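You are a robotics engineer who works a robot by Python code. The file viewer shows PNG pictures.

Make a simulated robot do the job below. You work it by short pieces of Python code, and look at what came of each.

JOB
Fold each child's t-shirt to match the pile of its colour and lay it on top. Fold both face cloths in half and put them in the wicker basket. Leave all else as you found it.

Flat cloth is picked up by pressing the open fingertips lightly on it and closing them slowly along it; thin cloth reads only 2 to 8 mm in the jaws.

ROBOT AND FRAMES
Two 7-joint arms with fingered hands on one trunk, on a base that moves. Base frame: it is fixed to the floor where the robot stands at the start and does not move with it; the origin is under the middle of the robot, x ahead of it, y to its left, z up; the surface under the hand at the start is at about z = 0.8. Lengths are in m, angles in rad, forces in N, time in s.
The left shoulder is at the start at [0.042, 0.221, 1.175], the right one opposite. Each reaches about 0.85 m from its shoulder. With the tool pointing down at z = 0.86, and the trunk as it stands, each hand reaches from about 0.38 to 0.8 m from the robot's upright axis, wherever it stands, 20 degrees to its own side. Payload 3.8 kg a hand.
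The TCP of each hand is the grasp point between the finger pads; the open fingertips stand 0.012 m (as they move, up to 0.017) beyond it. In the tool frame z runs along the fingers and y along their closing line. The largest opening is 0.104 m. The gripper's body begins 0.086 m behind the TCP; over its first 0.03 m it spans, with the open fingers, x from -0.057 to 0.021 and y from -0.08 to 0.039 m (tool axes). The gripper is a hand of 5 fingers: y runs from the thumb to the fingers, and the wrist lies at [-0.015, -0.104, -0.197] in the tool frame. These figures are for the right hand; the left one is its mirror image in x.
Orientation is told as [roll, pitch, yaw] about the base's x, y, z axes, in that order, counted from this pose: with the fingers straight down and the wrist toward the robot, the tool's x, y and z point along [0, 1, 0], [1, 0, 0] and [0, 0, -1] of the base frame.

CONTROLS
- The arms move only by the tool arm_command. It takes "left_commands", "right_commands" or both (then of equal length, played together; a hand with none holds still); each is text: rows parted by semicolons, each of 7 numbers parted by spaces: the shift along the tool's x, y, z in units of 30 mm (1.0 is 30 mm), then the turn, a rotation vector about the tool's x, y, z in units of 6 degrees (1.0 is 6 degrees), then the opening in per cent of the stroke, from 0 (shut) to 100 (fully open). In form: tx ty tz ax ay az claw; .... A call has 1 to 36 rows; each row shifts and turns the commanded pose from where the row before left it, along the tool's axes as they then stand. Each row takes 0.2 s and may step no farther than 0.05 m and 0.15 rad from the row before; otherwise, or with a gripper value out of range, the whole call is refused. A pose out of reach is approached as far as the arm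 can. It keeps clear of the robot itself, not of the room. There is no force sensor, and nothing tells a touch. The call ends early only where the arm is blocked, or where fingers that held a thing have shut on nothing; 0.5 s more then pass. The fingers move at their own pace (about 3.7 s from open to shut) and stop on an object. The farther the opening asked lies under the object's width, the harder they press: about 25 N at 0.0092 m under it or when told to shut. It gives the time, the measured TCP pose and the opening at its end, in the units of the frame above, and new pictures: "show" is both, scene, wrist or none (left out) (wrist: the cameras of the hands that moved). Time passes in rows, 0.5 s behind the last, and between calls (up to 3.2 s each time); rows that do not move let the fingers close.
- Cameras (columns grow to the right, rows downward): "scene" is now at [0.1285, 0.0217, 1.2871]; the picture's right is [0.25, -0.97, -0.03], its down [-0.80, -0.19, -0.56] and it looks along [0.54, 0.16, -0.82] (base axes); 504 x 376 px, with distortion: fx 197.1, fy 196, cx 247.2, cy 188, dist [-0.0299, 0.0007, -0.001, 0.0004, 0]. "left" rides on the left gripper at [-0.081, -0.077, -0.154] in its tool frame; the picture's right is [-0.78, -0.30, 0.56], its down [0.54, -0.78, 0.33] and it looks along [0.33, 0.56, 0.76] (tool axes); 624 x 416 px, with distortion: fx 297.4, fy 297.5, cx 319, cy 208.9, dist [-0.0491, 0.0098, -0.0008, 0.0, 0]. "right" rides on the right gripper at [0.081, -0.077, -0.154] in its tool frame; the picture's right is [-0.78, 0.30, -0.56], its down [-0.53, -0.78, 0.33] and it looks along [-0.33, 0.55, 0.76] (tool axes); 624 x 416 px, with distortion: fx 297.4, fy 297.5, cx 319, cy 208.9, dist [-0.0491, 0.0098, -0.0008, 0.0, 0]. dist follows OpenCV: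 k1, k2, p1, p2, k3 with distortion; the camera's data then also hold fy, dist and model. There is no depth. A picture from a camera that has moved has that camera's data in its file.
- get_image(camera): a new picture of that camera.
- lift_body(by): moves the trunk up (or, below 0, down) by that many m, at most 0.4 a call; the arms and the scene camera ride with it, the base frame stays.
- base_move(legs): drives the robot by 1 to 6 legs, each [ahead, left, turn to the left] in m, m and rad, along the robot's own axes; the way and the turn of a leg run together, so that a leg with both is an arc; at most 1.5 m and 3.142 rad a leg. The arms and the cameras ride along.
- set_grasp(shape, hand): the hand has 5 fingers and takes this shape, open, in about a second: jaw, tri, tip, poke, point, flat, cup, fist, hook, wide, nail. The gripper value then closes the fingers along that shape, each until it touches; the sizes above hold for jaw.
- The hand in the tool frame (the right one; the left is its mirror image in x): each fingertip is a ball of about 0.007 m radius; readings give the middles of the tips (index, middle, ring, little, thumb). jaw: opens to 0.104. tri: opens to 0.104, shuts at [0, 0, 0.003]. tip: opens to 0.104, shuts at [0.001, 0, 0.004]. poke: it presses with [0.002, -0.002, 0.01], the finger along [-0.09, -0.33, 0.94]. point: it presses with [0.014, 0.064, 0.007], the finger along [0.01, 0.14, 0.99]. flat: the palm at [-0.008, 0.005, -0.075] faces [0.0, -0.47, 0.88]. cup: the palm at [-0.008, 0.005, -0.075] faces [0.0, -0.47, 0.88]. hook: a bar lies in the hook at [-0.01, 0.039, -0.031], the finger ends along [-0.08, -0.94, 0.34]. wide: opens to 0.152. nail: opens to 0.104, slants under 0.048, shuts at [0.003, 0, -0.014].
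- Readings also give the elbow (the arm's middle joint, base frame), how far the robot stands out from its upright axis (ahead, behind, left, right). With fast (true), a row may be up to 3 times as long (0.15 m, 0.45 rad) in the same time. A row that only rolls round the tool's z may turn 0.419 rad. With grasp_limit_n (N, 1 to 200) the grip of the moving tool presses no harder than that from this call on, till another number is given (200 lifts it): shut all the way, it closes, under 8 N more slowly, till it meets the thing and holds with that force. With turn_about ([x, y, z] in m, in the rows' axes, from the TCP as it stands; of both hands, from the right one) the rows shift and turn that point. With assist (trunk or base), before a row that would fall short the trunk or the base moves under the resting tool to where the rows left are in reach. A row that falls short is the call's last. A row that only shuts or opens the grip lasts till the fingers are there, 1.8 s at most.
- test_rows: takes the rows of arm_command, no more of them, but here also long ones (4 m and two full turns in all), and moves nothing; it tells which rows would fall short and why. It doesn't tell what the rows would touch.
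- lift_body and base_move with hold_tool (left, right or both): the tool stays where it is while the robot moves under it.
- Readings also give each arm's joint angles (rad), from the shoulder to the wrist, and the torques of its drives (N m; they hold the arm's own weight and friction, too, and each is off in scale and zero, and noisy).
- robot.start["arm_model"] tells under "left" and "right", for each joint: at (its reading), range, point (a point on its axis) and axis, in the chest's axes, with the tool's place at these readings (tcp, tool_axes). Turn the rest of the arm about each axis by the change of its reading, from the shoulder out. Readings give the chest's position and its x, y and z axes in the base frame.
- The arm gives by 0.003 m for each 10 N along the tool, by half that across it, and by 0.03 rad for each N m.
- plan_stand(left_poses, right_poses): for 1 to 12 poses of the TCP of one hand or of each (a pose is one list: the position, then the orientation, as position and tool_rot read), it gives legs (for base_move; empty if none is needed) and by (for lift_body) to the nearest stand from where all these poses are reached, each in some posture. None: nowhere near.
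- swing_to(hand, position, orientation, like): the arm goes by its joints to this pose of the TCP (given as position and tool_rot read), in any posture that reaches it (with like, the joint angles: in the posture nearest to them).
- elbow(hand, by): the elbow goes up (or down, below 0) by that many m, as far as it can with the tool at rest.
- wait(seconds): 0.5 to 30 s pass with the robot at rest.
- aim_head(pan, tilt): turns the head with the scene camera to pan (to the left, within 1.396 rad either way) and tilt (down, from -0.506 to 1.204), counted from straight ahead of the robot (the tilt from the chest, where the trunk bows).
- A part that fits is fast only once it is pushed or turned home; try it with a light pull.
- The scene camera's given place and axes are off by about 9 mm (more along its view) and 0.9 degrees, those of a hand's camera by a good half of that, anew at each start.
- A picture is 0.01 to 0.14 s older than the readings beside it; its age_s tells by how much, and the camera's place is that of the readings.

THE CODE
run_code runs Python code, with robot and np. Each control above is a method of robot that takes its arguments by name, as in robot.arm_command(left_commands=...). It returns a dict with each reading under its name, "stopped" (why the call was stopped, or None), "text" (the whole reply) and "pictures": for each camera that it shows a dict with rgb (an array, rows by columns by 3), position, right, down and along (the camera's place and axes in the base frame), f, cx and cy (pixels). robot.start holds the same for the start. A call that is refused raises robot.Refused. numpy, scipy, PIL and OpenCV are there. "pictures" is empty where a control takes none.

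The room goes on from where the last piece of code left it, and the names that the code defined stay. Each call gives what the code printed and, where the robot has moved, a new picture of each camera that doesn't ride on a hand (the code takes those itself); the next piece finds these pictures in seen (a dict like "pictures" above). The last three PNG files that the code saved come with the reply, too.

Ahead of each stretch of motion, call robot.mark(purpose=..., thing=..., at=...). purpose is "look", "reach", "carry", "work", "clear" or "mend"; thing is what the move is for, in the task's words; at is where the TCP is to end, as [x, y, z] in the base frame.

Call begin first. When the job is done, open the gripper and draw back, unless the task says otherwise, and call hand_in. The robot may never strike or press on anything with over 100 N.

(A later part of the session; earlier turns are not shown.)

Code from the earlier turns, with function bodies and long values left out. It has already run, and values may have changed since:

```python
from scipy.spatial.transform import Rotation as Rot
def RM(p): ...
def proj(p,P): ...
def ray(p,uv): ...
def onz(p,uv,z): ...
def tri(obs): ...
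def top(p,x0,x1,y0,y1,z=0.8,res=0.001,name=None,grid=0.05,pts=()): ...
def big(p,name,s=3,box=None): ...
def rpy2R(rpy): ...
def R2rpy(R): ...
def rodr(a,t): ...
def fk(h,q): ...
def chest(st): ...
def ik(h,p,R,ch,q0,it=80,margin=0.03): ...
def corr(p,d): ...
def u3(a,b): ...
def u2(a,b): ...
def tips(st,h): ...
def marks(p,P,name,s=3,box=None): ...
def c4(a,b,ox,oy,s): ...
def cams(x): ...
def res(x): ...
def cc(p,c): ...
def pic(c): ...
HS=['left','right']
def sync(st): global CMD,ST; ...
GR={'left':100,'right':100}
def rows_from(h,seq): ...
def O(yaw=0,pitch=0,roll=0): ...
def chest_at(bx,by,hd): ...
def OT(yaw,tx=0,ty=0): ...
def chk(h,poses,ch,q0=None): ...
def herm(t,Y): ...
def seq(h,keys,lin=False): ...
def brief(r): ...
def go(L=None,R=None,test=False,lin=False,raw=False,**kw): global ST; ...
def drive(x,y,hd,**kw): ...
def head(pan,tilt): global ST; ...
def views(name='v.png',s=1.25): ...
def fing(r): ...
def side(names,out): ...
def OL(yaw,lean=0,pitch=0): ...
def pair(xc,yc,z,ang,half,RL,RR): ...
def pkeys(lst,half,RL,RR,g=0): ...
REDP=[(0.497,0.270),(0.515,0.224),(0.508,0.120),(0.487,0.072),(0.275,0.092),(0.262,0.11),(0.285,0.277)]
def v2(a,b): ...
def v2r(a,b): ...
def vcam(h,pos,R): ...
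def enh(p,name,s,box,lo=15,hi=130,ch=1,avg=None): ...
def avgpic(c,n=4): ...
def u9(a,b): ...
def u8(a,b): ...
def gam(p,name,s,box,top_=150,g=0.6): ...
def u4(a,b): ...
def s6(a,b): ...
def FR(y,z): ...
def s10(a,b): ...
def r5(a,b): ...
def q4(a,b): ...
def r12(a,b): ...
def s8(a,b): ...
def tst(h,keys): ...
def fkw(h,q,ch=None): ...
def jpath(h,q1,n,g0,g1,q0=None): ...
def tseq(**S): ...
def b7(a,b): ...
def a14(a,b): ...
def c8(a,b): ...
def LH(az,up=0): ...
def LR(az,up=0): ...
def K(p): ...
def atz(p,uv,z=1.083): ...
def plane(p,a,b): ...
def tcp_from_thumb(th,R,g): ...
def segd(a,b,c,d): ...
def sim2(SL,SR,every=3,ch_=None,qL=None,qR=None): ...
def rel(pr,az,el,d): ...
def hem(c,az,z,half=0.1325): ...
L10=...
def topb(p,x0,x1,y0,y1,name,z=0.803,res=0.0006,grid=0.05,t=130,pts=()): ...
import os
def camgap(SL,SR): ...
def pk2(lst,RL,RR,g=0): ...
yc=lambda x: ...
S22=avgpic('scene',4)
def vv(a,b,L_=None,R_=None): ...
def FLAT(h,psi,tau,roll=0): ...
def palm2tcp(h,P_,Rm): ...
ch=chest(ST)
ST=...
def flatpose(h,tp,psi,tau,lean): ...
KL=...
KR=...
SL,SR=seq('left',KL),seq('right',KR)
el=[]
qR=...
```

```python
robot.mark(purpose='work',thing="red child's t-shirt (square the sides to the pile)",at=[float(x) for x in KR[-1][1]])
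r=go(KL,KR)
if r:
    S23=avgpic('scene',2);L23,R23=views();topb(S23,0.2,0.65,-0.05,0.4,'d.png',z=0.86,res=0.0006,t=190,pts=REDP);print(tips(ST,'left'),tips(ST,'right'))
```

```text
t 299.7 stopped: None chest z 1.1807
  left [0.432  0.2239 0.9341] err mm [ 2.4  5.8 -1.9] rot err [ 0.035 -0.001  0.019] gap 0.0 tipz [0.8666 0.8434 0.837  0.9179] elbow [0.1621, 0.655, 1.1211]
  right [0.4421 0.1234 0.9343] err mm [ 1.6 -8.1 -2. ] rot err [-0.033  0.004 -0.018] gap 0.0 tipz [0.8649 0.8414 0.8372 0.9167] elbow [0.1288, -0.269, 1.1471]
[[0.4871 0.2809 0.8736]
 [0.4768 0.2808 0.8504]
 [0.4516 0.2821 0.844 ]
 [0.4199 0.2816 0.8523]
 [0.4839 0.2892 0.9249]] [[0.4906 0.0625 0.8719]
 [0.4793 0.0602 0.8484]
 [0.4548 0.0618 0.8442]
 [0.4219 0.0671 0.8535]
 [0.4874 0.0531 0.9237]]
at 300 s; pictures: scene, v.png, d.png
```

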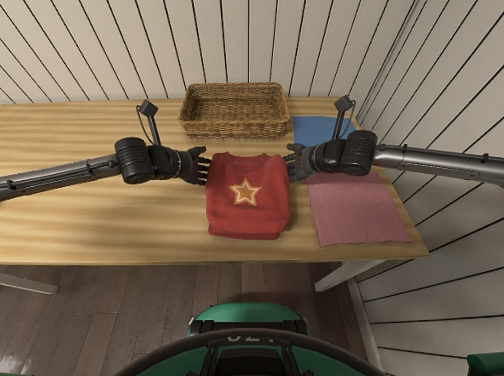

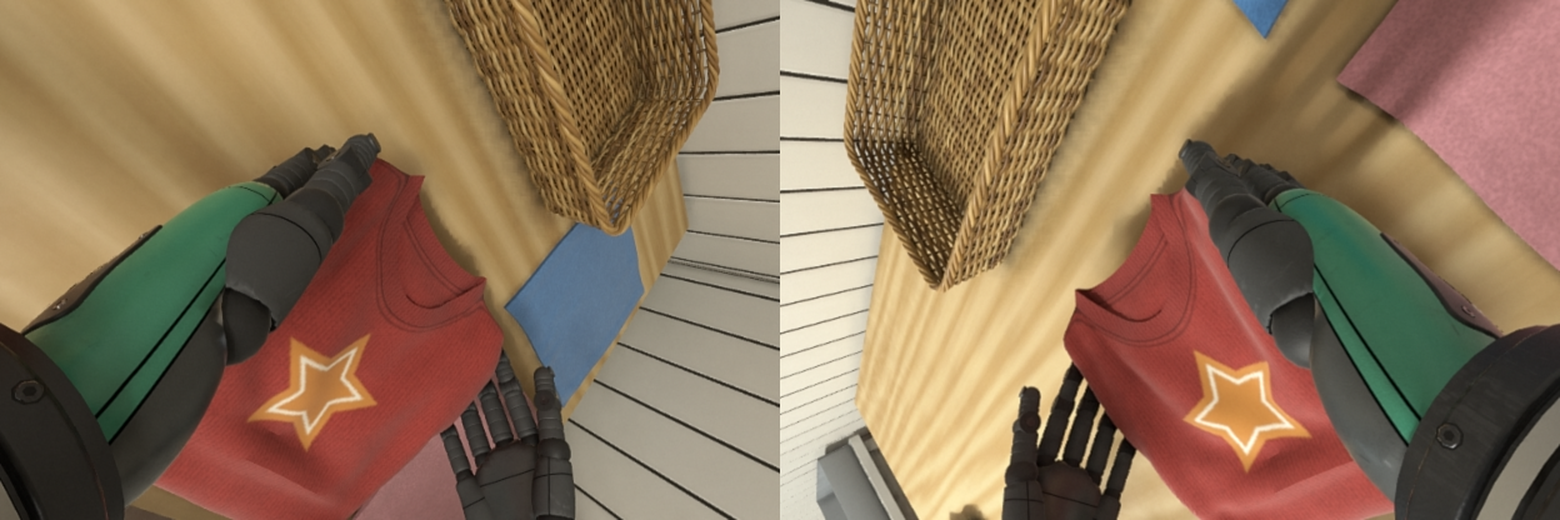

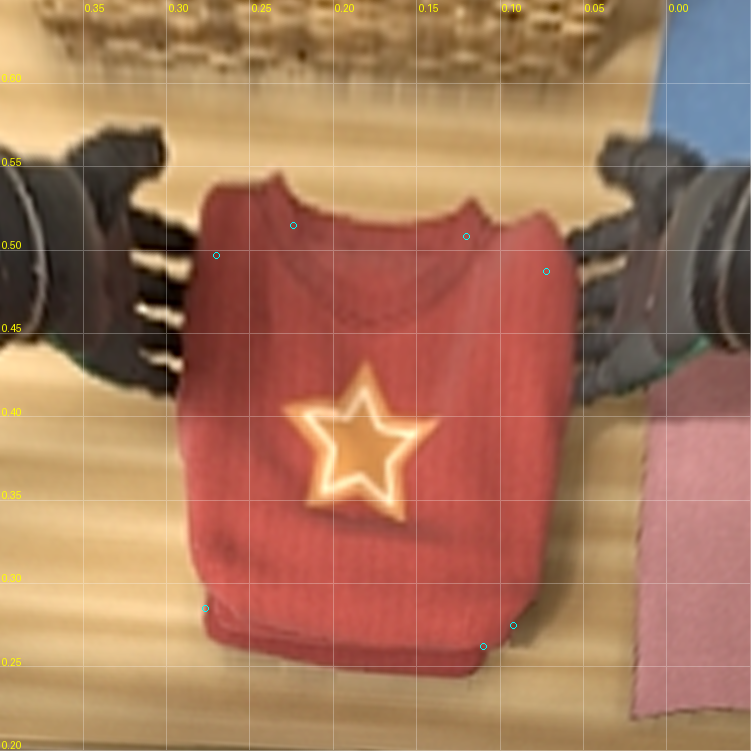

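```python
robot.mark(purpose='mend',thing="red pile",at=[0.453,0.054,0.826])
KL=[(n,*flatpose('left',tp,-4,55,ln),100) for n,tp,ln in ((4,[0.448,0.277,0.835],13),(7,[0.448,0.291,0.828],14))]
KR=[(n,*flatpose('right',tp,-2,55,ln),100) for n,tp,ln in ((4,[0.453,0.069,0.834],13),(7,[0.453,0.053,0.826],14))]
r=go(KL,KR)
if r:
    S24=avgpic('scene',2);L24,R24=views();topb(S24,0.2,0.65,-0.05,0.4,'d.png',z=0.86,res=0.0006,t=190,pts=REDP);print(tips(ST,'left'),tips(ST,'right'))
```

```text
t 302.4 stopped: None chest z 1.1799
  left [0.4298 0.2541 0.916 ] err mm [ 0.2 -1.1  0.3] rot err [-0.001  0.003  0.003] gap 0.0 tipz [0.8427 0.8207 0.8147 0.8928] elbow [0.1382, 0.672, 1.1252]
  right [0.4406 0.089  0.9137] err mm [ 0.1 -1.4 -0.4] rot err [-0.001 -0.004 -0.001] gap 0.0 tipz [0.8388 0.8173 0.8133 0.8895] elbow [0.1041, -0.2829, 1.1429]
[[0.4856 0.3034 0.8497]
 [0.4745 0.2979 0.8277]
 [0.4496 0.299  0.8217]
 [0.4187 0.3032 0.8293]
 [0.4827 0.3172 0.8998]] [[0.4906 0.0356 0.8458]
 [0.478  0.0412 0.8243]
 [0.4537 0.0426 0.8203]
 [0.4222 0.0429 0.8275]
 [0.4873 0.0209 0.8965]]
at 302 s; pictures: scene, v.png, d.png
```

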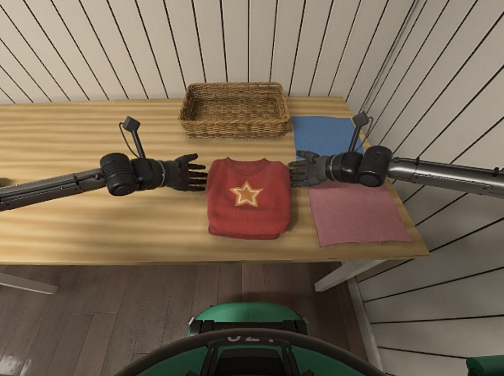

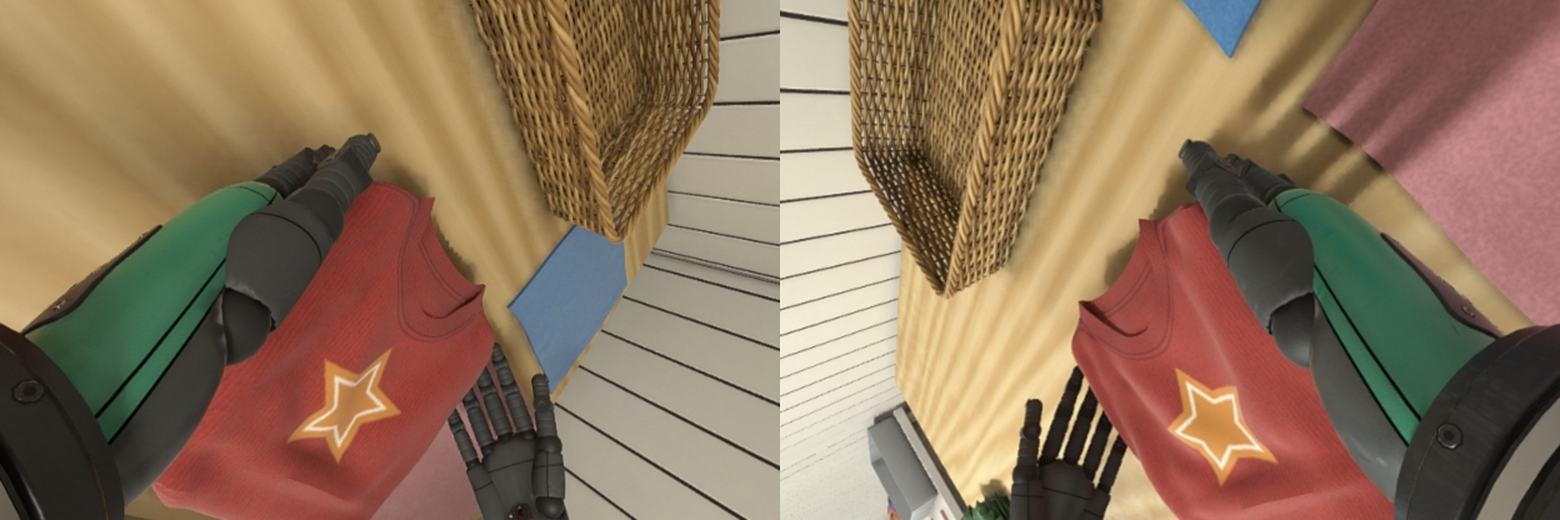

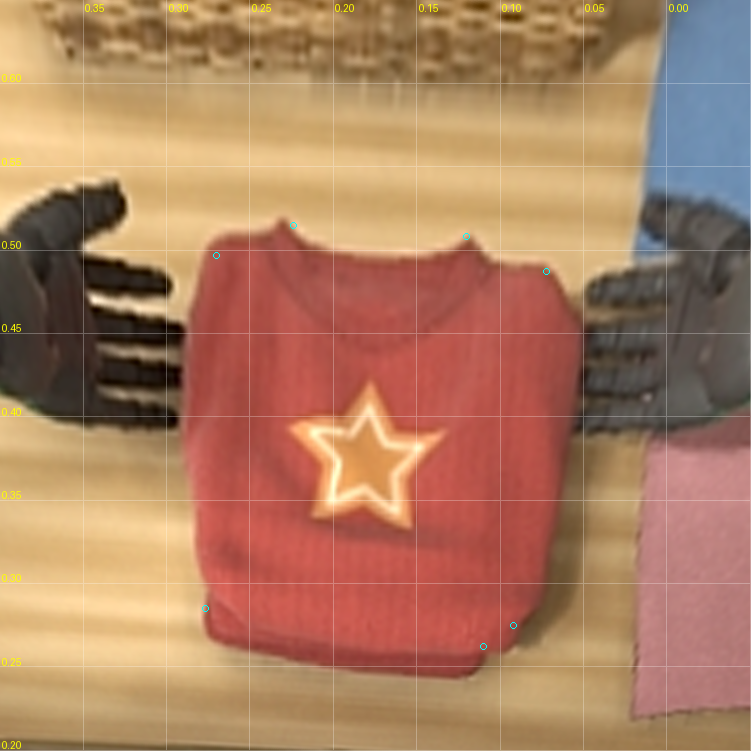

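```python
RT={h:np.array(ST[h+'_fingertips'][2]) for h in HS};print(RT)
def flatpose(h,tp,psi,tau,lean):
    Rm=Rot.from_euler('x',lean if h=='right' else -lean,degrees=True).as_matrix()@FLAT(h,psi,tau)
    return np.array(tp)-Rm@RT[h],Rm
KL=[(n,*flatpose('left',tp,-4,55,ln),100) for n,tp,ln in ((2,[0.448,0.290,0.825],13),(6,[0.448,0.289,0.849],10),(8,[0.448,0.28,0.851],8),(14,[0.448,0.252,0.851],5))]
KR=[(n,*flatpose('right',tp,-2,55,ln),100) for n,tp,ln in ((2,[0.453,0.054,0.823],13),(6,[0.453,0.055,0.849],10),(8,[0.453,0.064,0.851],8),(14,[0.453,0.099,0.851],5))]
robot.mark(purpose='work',thing="red child's t-shirt (square the sides to the pile)",at=[float(x) for x in KR[-1][1]])
r=go(KL,KR)
if r:
    S25=avgpic('scene',2);L25,R25=views();topb(S25,0.2,0.65,-0.05,0.4,'d.png',z=0.86,res=0.0006,t=190,pts=REDP);print(tips(ST,'left'),tips(ST,'right'))
```

```text
{'left': array([ 0.0334,  0.0979, -0.0244]), 'right': array([-0.0333,  0.0967, -0.0244])}
t 305.7 stopped: None chest z 1.1803
  left [0.4274 0.1919 0.9369] err mm [-0.3 -1.  -0.1] rot err [0.007 0.001 0.001] gap 0.0 tipz [0.8727 0.8502 0.8456 0.9244] elbow [0.188, 0.634, 1.1179]
  right [0.4411 0.157  0.9364] err mm [ 0.8 -2.4  0.3] rot err [-0.013 -0.006 -0.007] gap 0.0 tipz [0.8716 0.8502 0.8446 0.9239] elbow [0.1519, -0.251, 1.1319]
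[[0.4834 0.2513 0.8797]
 [0.4722 0.2502 0.8572]
 [0.4483 0.2508 0.8526]
 [0.4166 0.2547 0.8595]
 [0.4805 0.2567 0.9314]] [[0.4908 0.0926 0.8786]
 [0.4783 0.0936 0.8572]
 [0.456  0.0937 0.8516]
 [0.4225 0.0949 0.8592]
 [0.4873 0.0867 0.9309]]
at 306 s; pictures: scene, v.png, d.png
```

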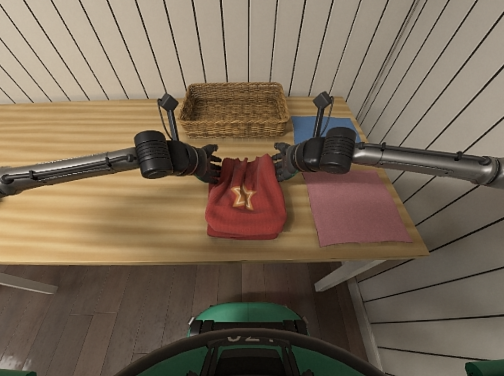

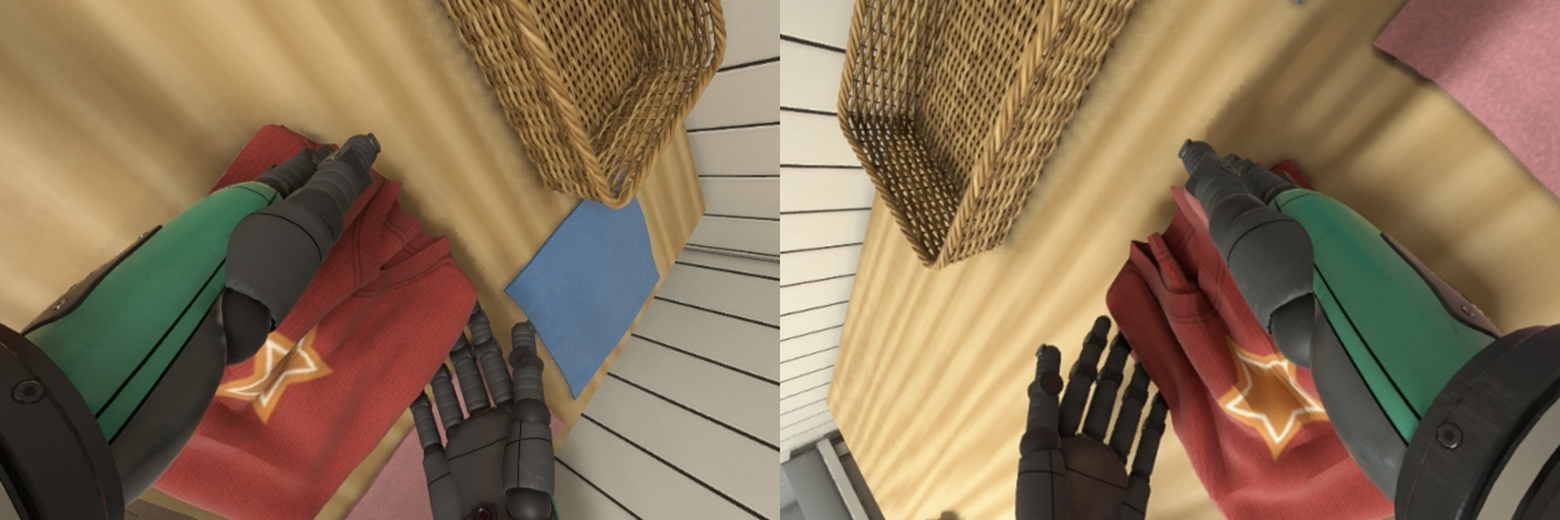

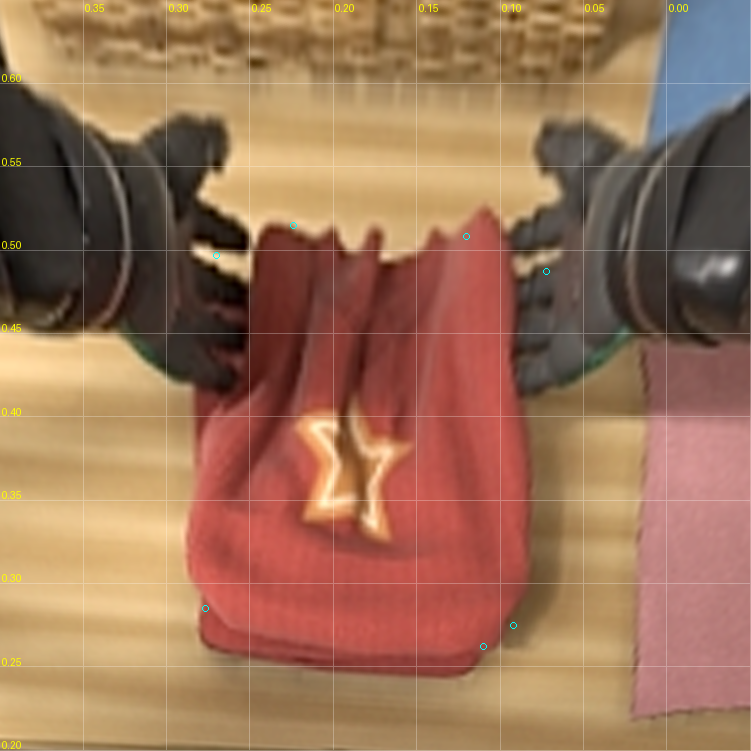

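```python
KL=[(n,*flatpose('left',tp,-4,55,ln),100) for n,tp,ln in ((3,[0.448,0.266,0.861],4),(6,[0.448,0.295,0.885],4),(9,[0.448,0.32,0.915],4))]
KR=[(n,*flatpose('right',tp,-2,55,ln),100) for n,tp,ln in ((3,[0.453,0.083,0.861],4),(6,[0.453,0.052,0.885],4),(9,[0.453,0.03,0.915],4))]
robot.mark(purpose='clear',thing="red child's t-shirt",at=[float(x) for x in KR[-1][1]])
r=go(KL,KR)
if r:
    S26=avgpic('scene',3);L26,R26=views();topb(S26,0.2,0.65,-0.05,0.4,'d.png',z=0.86,res=0.0006,t=190,pts=REDP)
```

```text
t 308.4 stopped: None chest z 1.1814
  left [0.4277 0.2577 0.9998] err mm [-0.  -1.7 -0.1] rot err [-0.     0.     0.002] gap 0.0 tipz [0.9363 0.9137 0.908  0.988 ] elbow [0.1388, 0.6751, 1.1562]
  right [0.4394 0.0912 0.999 ] err mm [-0.9 -0.6 -0.1] rot err [ 0.     0.002 -0.007] gap 0.0 tipz [0.9341 0.9128 0.9066 0.9865] elbow [0.1009, -0.286, 1.1639]
at 308 s; pictures: scene, v.png, d.png
```

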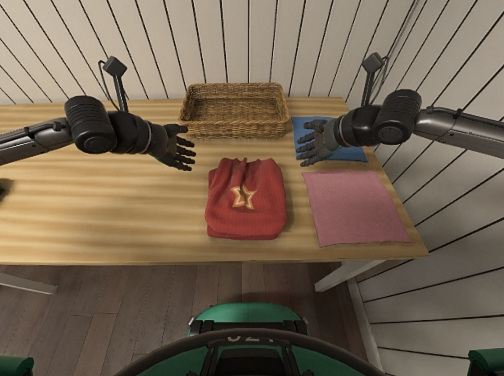

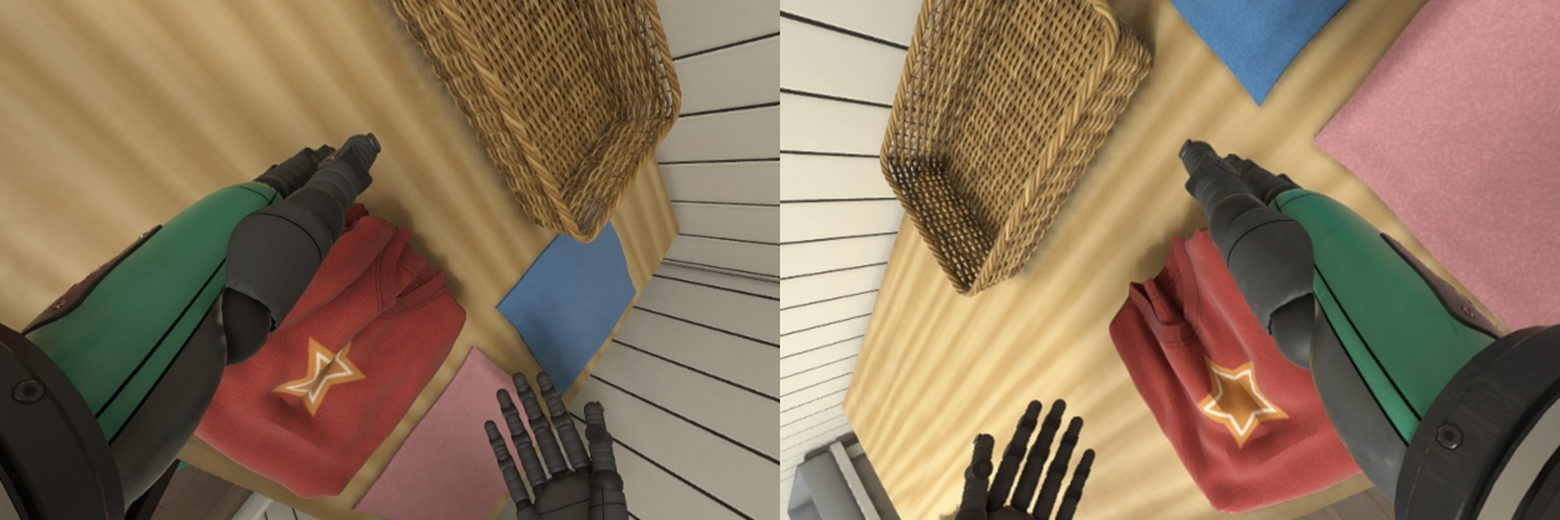

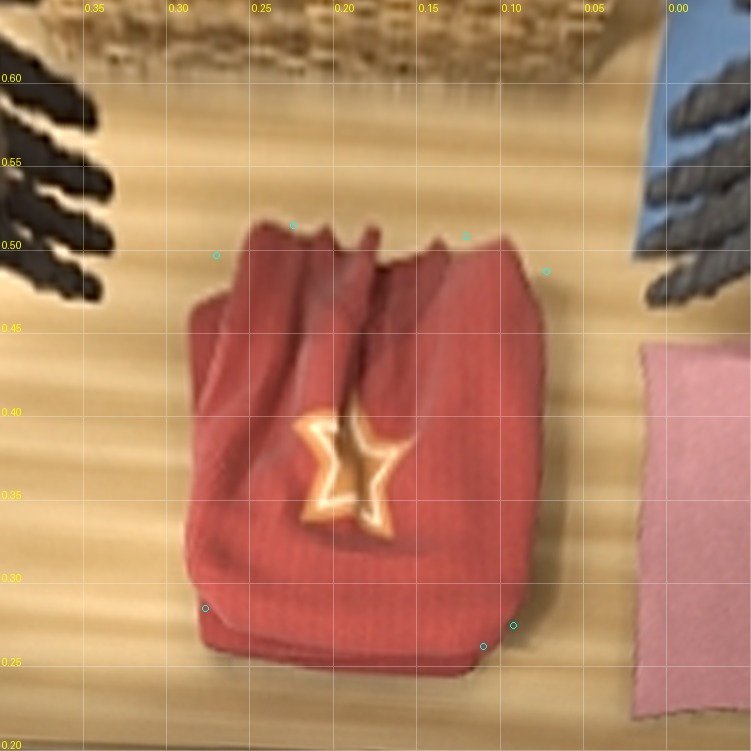

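```python
gam(L26,'a.png',3.5,(130,140,400,416),170,0.8);gam(R26,'b.png',3.5,(250,160,520,416),170,0.8);side(['a.png','b.png'],'c.png');os.remove('a.png');os.remove('b.png')
gam(S26,'d.png',8,(195,145,300,250),170,0.8)
```

```text
at 308 s; pictures: c.png, d.png
```

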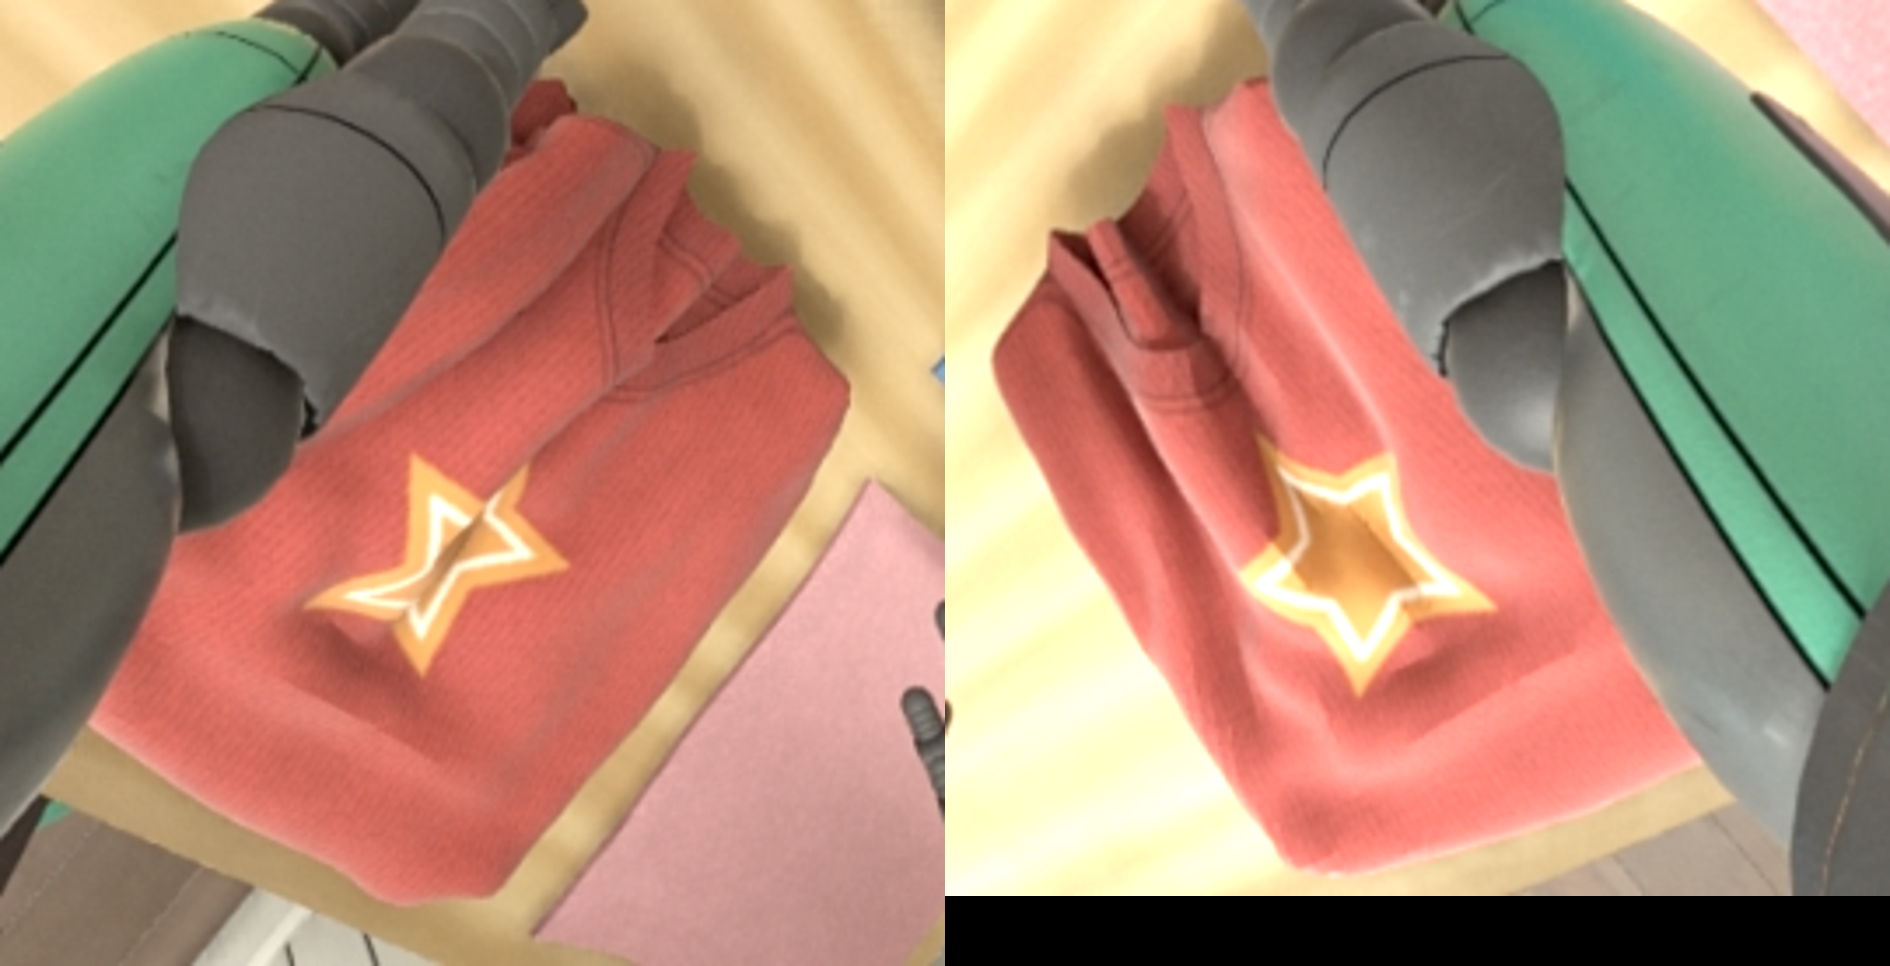

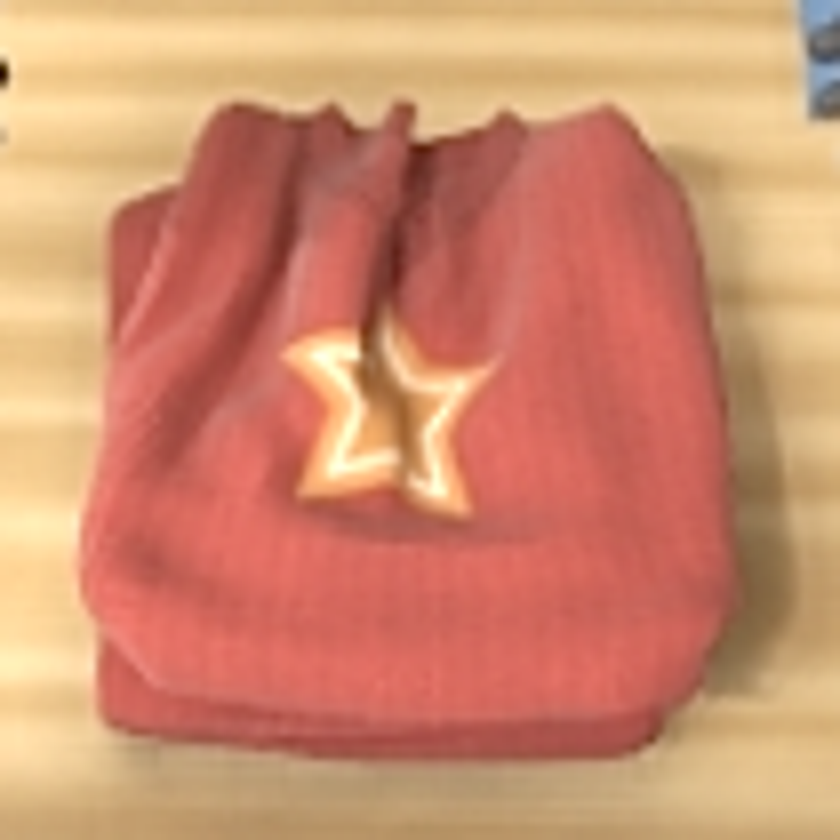

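```python
def w(a,b): return tri([(L26,(130+a[0]/3.5,140+a[1]/3.5)),(R26,(250+(b[0]-945)/3.5,160+b[1]/3.5))])
for nm,a_,b_ in (('star L',(413,453),(1240,578)),('star R',(570,566),(1394,455)),('star top',(528,465),(1258,432)),('star BL',(305,606),(1360,695)),('star BR',(422,676),(1497,607)),('collar L',(696,153),(1052,232)),('collar R',(790,267),(1167,105)),('back ridge',(738,238),(1112,220)),('neck front',(655,343),(1140,348)),('shoulder L',(575,113),(995,355))):
    X,e=w(a_,b_);print(nm,X,np.round(e,1))
print('pile corner',tri([(S26,(195+115/8,145+212/8)),(L26,(130+550/3.5,140+80/3.5))]))
```

```text
star L [0.3864 0.2229 0.8726] [2.5 2.2]
star R [0.3843 0.1493 0.8675] [2.9 3.2]
star top [0.4099 0.184  0.8652] [9.4 9.2]
star BL [0.3335 0.2188 0.8697] [2.8 2.5]
star BR [0.3286 0.1643 0.8583] [3.2 3.4]
collar L [0.5189 0.1996 0.8559] [3.3 3.1]
collar R [0.5171 0.1337 0.8482] [3.1 3.4]
back ridge [0.5038 0.1713 0.8642] [1.5 1.5]
neck front [0.4594 0.184  0.8822] [5.1 5. ]
shoulder L [0.4991 0.2472 0.8681] [6.4 5.2]
pile corner (array([0.4826, 0.2731, 0.8576]), [6.424492374900407, 18.769969595335883])
at 308 s; pictures: none, as the robot has not moved
```

```python
KL=[(n,*flatpose('left',tp,-4,55,ln),100) for n,tp,ln in ((6,[0.448,0.238,0.895],22),(10,[0.448,0.232,0.863],25),(17,[0.448,0.266,0.861],25),(21,[0.448,0.285,0.90],20),(24,[0.448,0.32,0.93],12))]
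robot.mark(purpose='work',thing="red child's t-shirt (smooth flat)",at=[float(x) for x in KL[2][1]])
SL=seq('left',KL)
r=go(SL[:10],raw=True)
if r:
    print(tips(ST,'left'));S27=pic('scene');L27,R27=views()
```

```text
t 311.6 stopped: None chest z 1.1811
  left [0.4288 0.2046 0.9637] err mm [ 1.1 -1.2 -0.3] rot err [ 0.004  0.001 -0.004] gap 0.0 tipz [0.8825 0.8618 0.8574 0.9292] elbow [0.1479, 0.6588, 1.1]
  right [0.44   0.0902 0.9988] err mm [-0.3 -1.6 -0.3] rot err [ 0.     0.002 -0.005] gap 0.0 tipz [0.9339 0.9126 0.9064 0.9863] elbow [0.1, -0.286, 1.163]
[[0.485  0.2404 0.8895]
 [0.4738 0.2317 0.8688]
 [0.4504 0.2311 0.8644]
 [0.4182 0.2369 0.8694]
 [0.4822 0.2632 0.9362]]
at 312 s; pictures: scene, v.png
```

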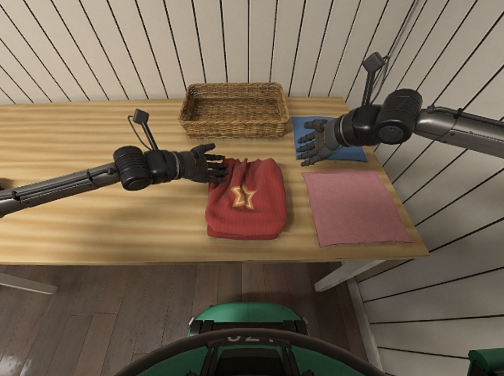

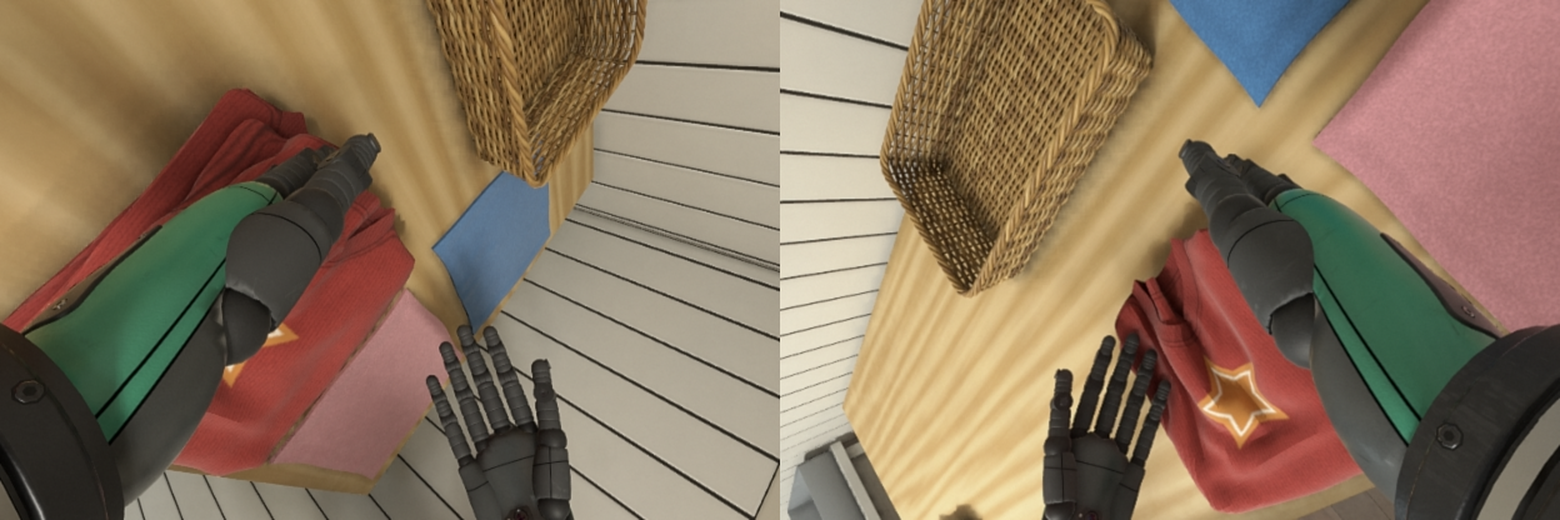

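```python
r=go(SL[10:],raw=True)
if r:
    S27=avgpic('scene',3);L27,R27=views();topb(S27,0.2,0.65,-0.05,0.4,'d.png',z=0.86,res=0.0006,t=190,pts=REDP)
```

```text
t 315.1 stopped: None chest z 1.1801
  left [0.4282 0.2707 1.0231] err mm [ 0.5 -1.1  0.6] rot err [-0.     0.003  0.003] gap 0.0 tipz [0.9516 0.9295 0.9249 1.0022] elbow [0.113, 0.6871, 1.146]
  right [0.4401 0.0902 0.9987] err mm [-0.2 -1.6 -0.4] rot err [ 0.     0.002 -0.005] gap 0.0 tipz [0.9338 0.9125 0.9063 0.9862] elbow [0.101, -0.286, 1.1619]
at 315 s; pictures: scene, v.png, d.png
```

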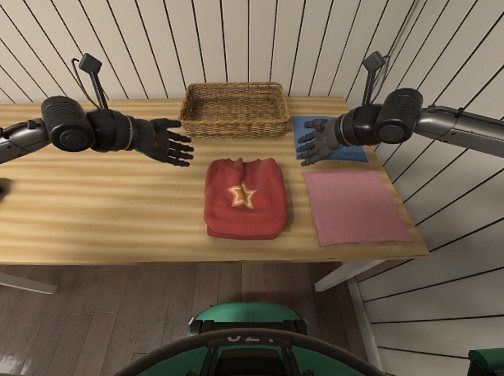

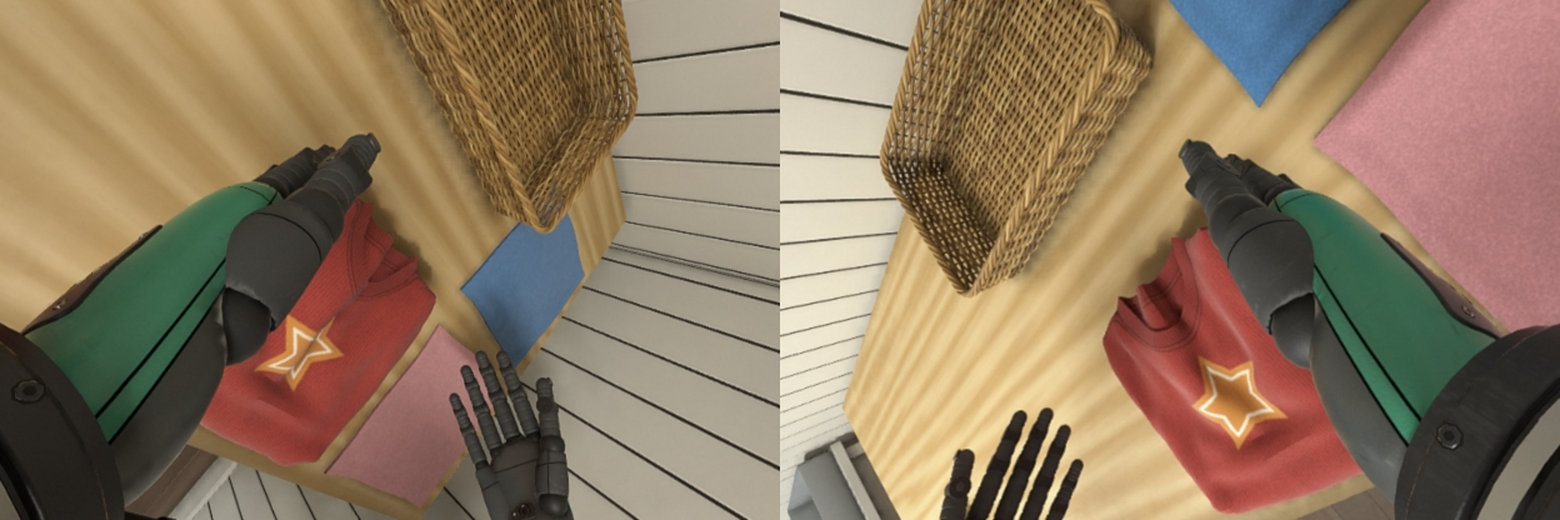

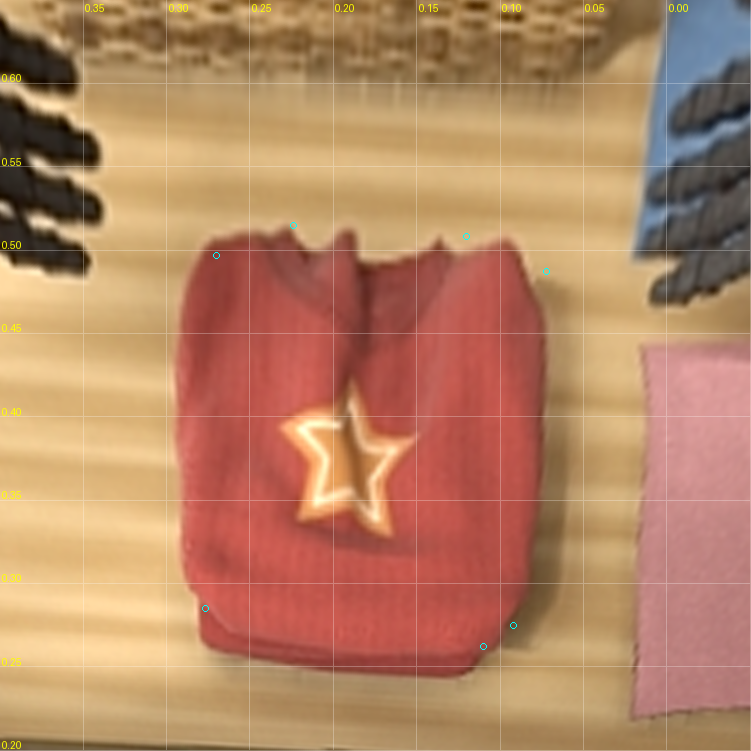

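```python
topb(S26,0.18,0.85,-0.33,0.08,'a.png',z=0.802,res=0.0007,t=210);topb(S22,0.18,0.85,-0.33,0.08,'b.png',z=0.802,res=0.0007,t=210);side(['a.png','b.png'],'c.png')
topb(S27,0.6,1.0,-0.05,0.45,'a.png',z=0.885,res=0.0007,t=210);topb(R27,0.6,1.0,-0.05,0.45,'b.png',z=0.885,res=0.0007,t=210);side(['a.png','b.png'],'d.png')
topb(S27,0.6,1.0,-0.05,0.45,'a.png',z=0.81,res=0.0007,t=170);topb(R27,0.6,1.0,-0.05,0.45,'b.png',z=0.81,res=0.0007,t=170);side(['a.png','b.png'],'e.png')
os.remove('a.png');os.remove('b.png')
```

```text
at 315 s; pictures: c.png, d.png, e.png
```

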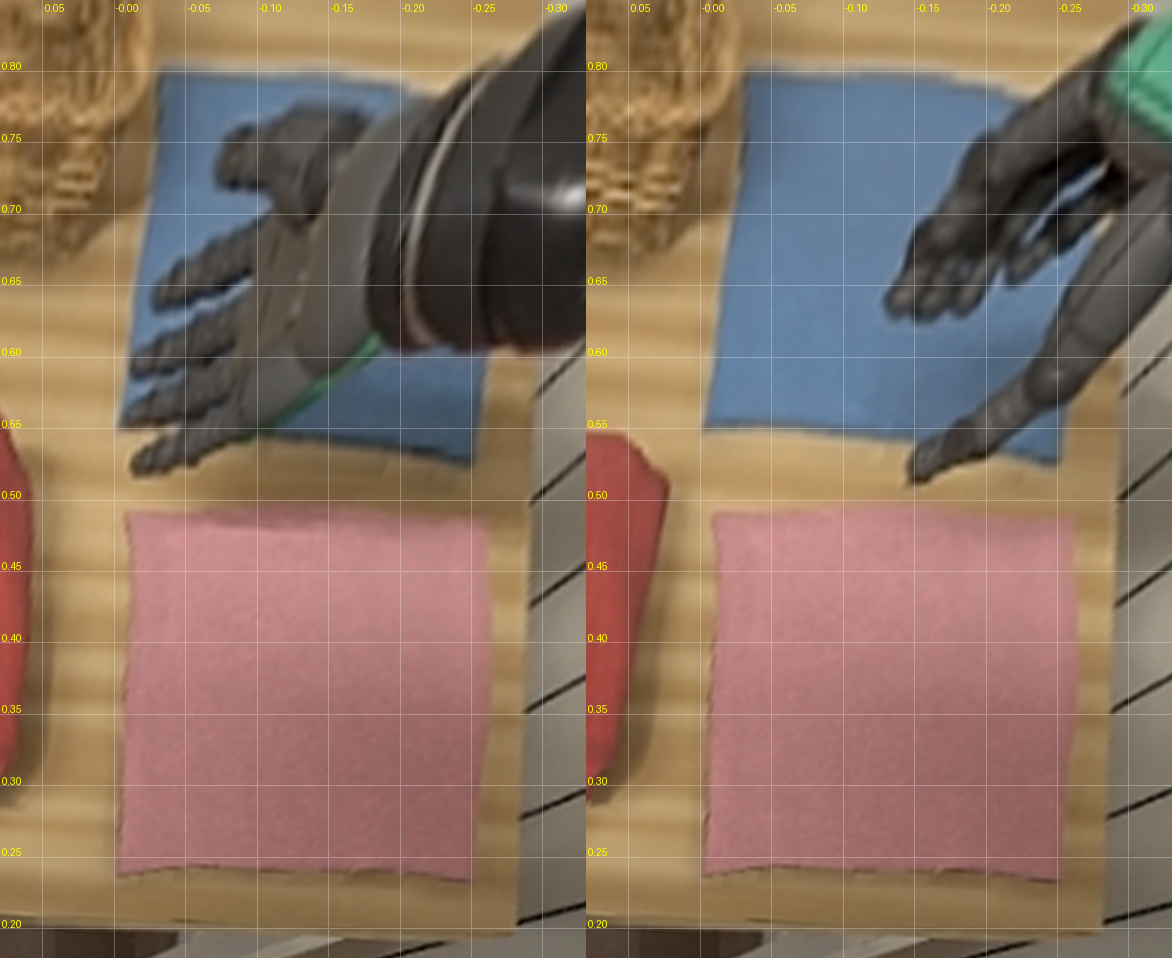

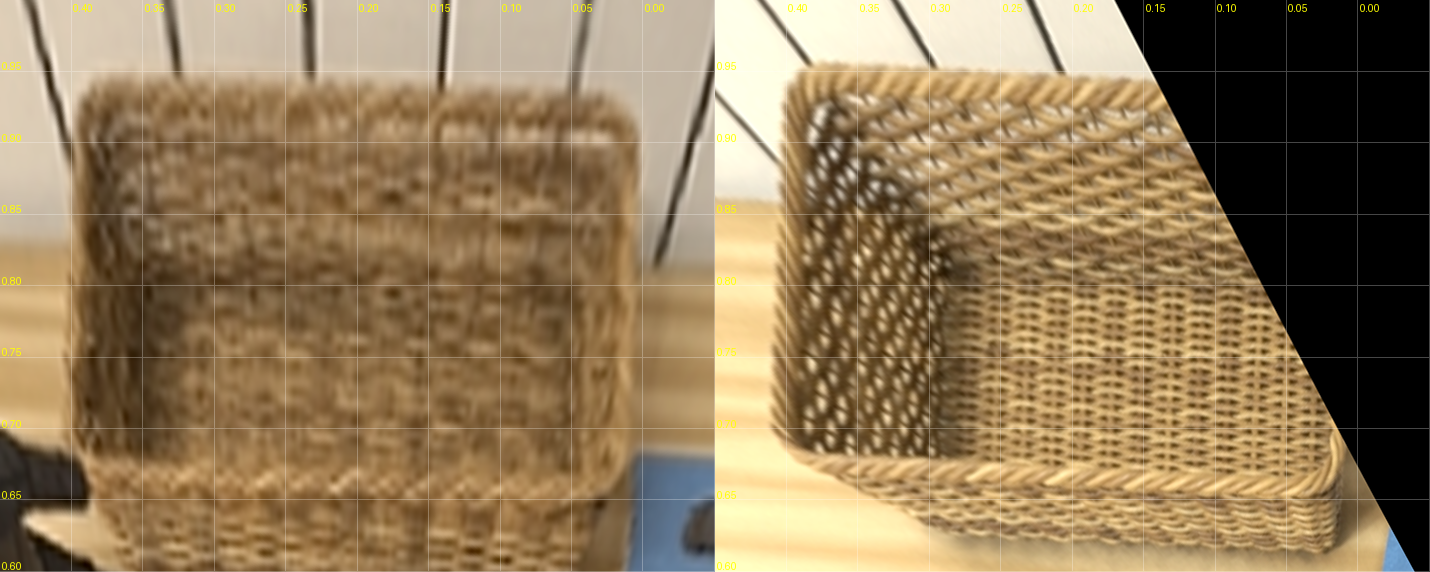

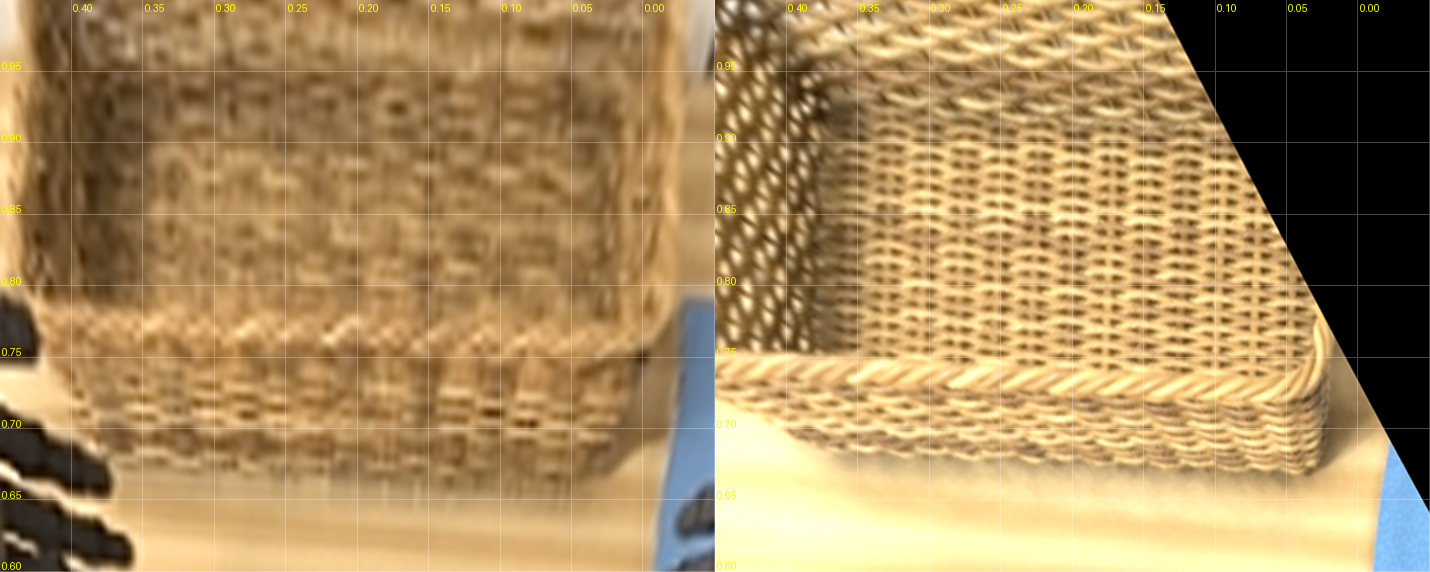

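```python
P_=[[0.04+x,0.751+dy,z] for x in (0.05,0.10,0.15,0.20) for z in (0.8,) for dy in (0.0,0.08)]
q_=dict(L10);q_['rgb']=(np.clip(L10['rgb']/120.,0,1)**0.6*255).astype(np.uint8)
marks(q_,np.array(P_),'a.png',4,(300,0,624,170));print(np.round(proj(L10,np.array(P_))))
RLc=OL(-10,-8,-1.5);RRc=OL(10,8,-1.5);HC=0.082
def standchk(b,lst,qs=None,half=HC):
    c=chest_at(*b);L_,R_=pk2([(1,*k,half) for k in lst],RLc,RRc)
    for h,KK in (('left',L_),('right',R_)):
        q=np.array([1.7,1.0,-1.7,1.8,1.2,-0.8,0.8]);o=[]
        for k in KK:
            q,e,PP=ik(h,k[1],k[2],c,q,it=250);o.append('e%.3f j2 %.1f j4 %.1f j6 %.1f el(%.2f,%.2f,%.2f)'%(e,q[1],q[3],q[5],*PP[3]))
        print(b,h[0],' | '.join(o))
pink=[(0.365,-0.133,0.81,-1,0),(0.365,-0.133,1.0,-1,0)]
blue=[(0.667,-0.150,0.81,-6,0),(0.667,-0.150,1.02,-6,10)]
bask=[(0.84,0.203,1.02,-2,38),(0.84,0.203,0.91,-2,32),(0.745,0.206,0.825,-2,3)]
for b in ((-0.056,0.202,-3),(-0.15,0.12,-12)):standchk(b,pink)
for b in ((0.0,0.05,-10),(0.0,0.1,-18),(0.0,0.0,-10),(-0.03,0.05,-15)):standchk(b,blue)
for b in ((0.015,0.232,-2),(0.04,0.232,-2)):standchk(b,bask)
```

```text
[[568. -38.]
 [629. -89.]
 [575.  -7.]
 [637. -52.]
 [583.  23.]
 [646. -15.]
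 [591.  54.]
 [654.  22.]]
(-0.056, 0.202, -3) l e0.000 j2 -0.2 j4 1.3 j6 -1.2 el(0.26,0.33,1.08) | e0.000 j2 -0.1 j4 1.5 j6 -1.5 el(0.28,0.34,1.17)
(-0.056, 0.202, -3) r e0.000 j2 1.6 j4 1.8 j6 -0.4 el(-0.02,-0.31,1.16) | e0.000 j2 1.7 j4 2.0 j6 -0.9 el(-0.06,-0.31,1.17)
(-0.15, 0.12, -12) l e0.000 j2 0.3 j4 1.5 j6 -1.1 el(0.22,0.32,1.10) | e0.000 j2 0.3 j4 1.7 j6 -1.3 el(0.23,0.34,1.19)
(-0.15, 0.12, -12) r e0.000 j2 1.0 j4 1.6 j6 -0.5 el(-0.03,-0.36,1.13) | e0.000 j2 1.1 j4 1.7 j6 -0.9 el(-0.05,-0.38,1.19)
(0.0, 0.05, -10) l e0.000 j2 0.1 j4 0.8 j6 -0.7 el(0.36,0.22,1.10) | e0.000 j2 0.3 j4 1.2 j6 -0.9 el(0.37,0.28,1.20)
(0.0, 0.05, -10) r e0.000 j2 0.5 j4 0.9 j6 -0.6 el(0.24,-0.32,1.10) | e0.000 j2 0.7 j4 1.3 j6 -0.7 el(0.21,-0.38,1.20)
(0.0, 0.1, -18) l e0.000 j2 0.2 j4 0.9 j6 -0.7 el(0.39,0.25,1.10) | e0.000 j2 0.4 j4 1.3 j6 -1.0 el(0.40,0.30,1.20)
(0.0, 0.1, -18) r e0.005 j2 0.1 j4 0.2 j6 -0.7 el(0.24,-0.20,1.09) | e0.000 j2 0.5 j4 1.0 j6 -0.7 el(0.19,-0.31,1.19)
(0.0, 0.0, -10) l e0.000 j2 0.3 j4 1.0 j6 -0.7 el(0.36,0.22,1.11) | e0.000 j2 0.5 j4 1.4 j6 -0.9 el(0.36,0.28,1.20)
(0.0, 0.0, -10) r e0.000 j2 0.4 j4 0.9 j6 -0.6 el(0.25,-0.36,1.11) | e0.000 j2 0.6 j4 1.3 j6 -0.7 el(0.22,-0.42,1.20)
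(-0.03, 0.05, -15) l e0.000 j2 0.2 j4 0.7 j6 -0.6 el(0.35,0.21,1.10) | e0.000 j2 0.4 j4 1.2 j6 -0.9 el(0.36,0.27,1.20)
(-0.03, 0.05, -15) r e0.017 j2 -0.1 j4 0.1 j6 -0.7 el(0.22,-0.25,1.09) | e0.036 j2 -0.0 j4 0.1 j6 -0.9 el(0.24,-0.21,1.19)
(0.015, 0.232, -2) l e0.000 j2 0.3 j4 0.8 j6 -0.3 el(0.35,0.49,1.14) | e0.002 j2 -0.0 j4 0.2 j6 -0.1 el(0.34,0.40,1.10) | e0.000 j2 0.2 j4 0.6 j6 -0.5 el(0.35,0.46,1.12)
(0.015, 0.232, -2) r e0.000 j2 0.3 j4 0.8 j6 -0.3 el(0.33,-0.05,1.14) | e0.002 j2 -0.0 j4 0.2 j6 -0.1 el(0.33,0.04,1.10) | e0.000 j2 0.2 j4 0.6 j6 -0.5 el(0.33,-0.02,1.12)
(0.04, 0.232, -2) l e0.000 j2 0.4 j4 1.0 j6 -0.4 el(0.37,0.52,1.14) | e0.000 j2 0.2 j4 0.7 j6 -0.3 el(0.37,0.48,1.10) | e0.000 j2 0.3 j4 0.9 j6 -0.5 el(0.37,0.50,1.12)
(0.04, 0.232, -2) r e0.000 j2 0.4 j4 1.0 j6 -0.4 el(0.35,-0.08,1.14) | e0.000 j2 0.3 j4 0.7 j6 -0.3 el(0.35,-0.05,1.10) | e0.000 j2 0.3 j4 0.9 j6 -0.5 el(0.35,-0.07,1.13)
at 315 s; pictures: a.png
```

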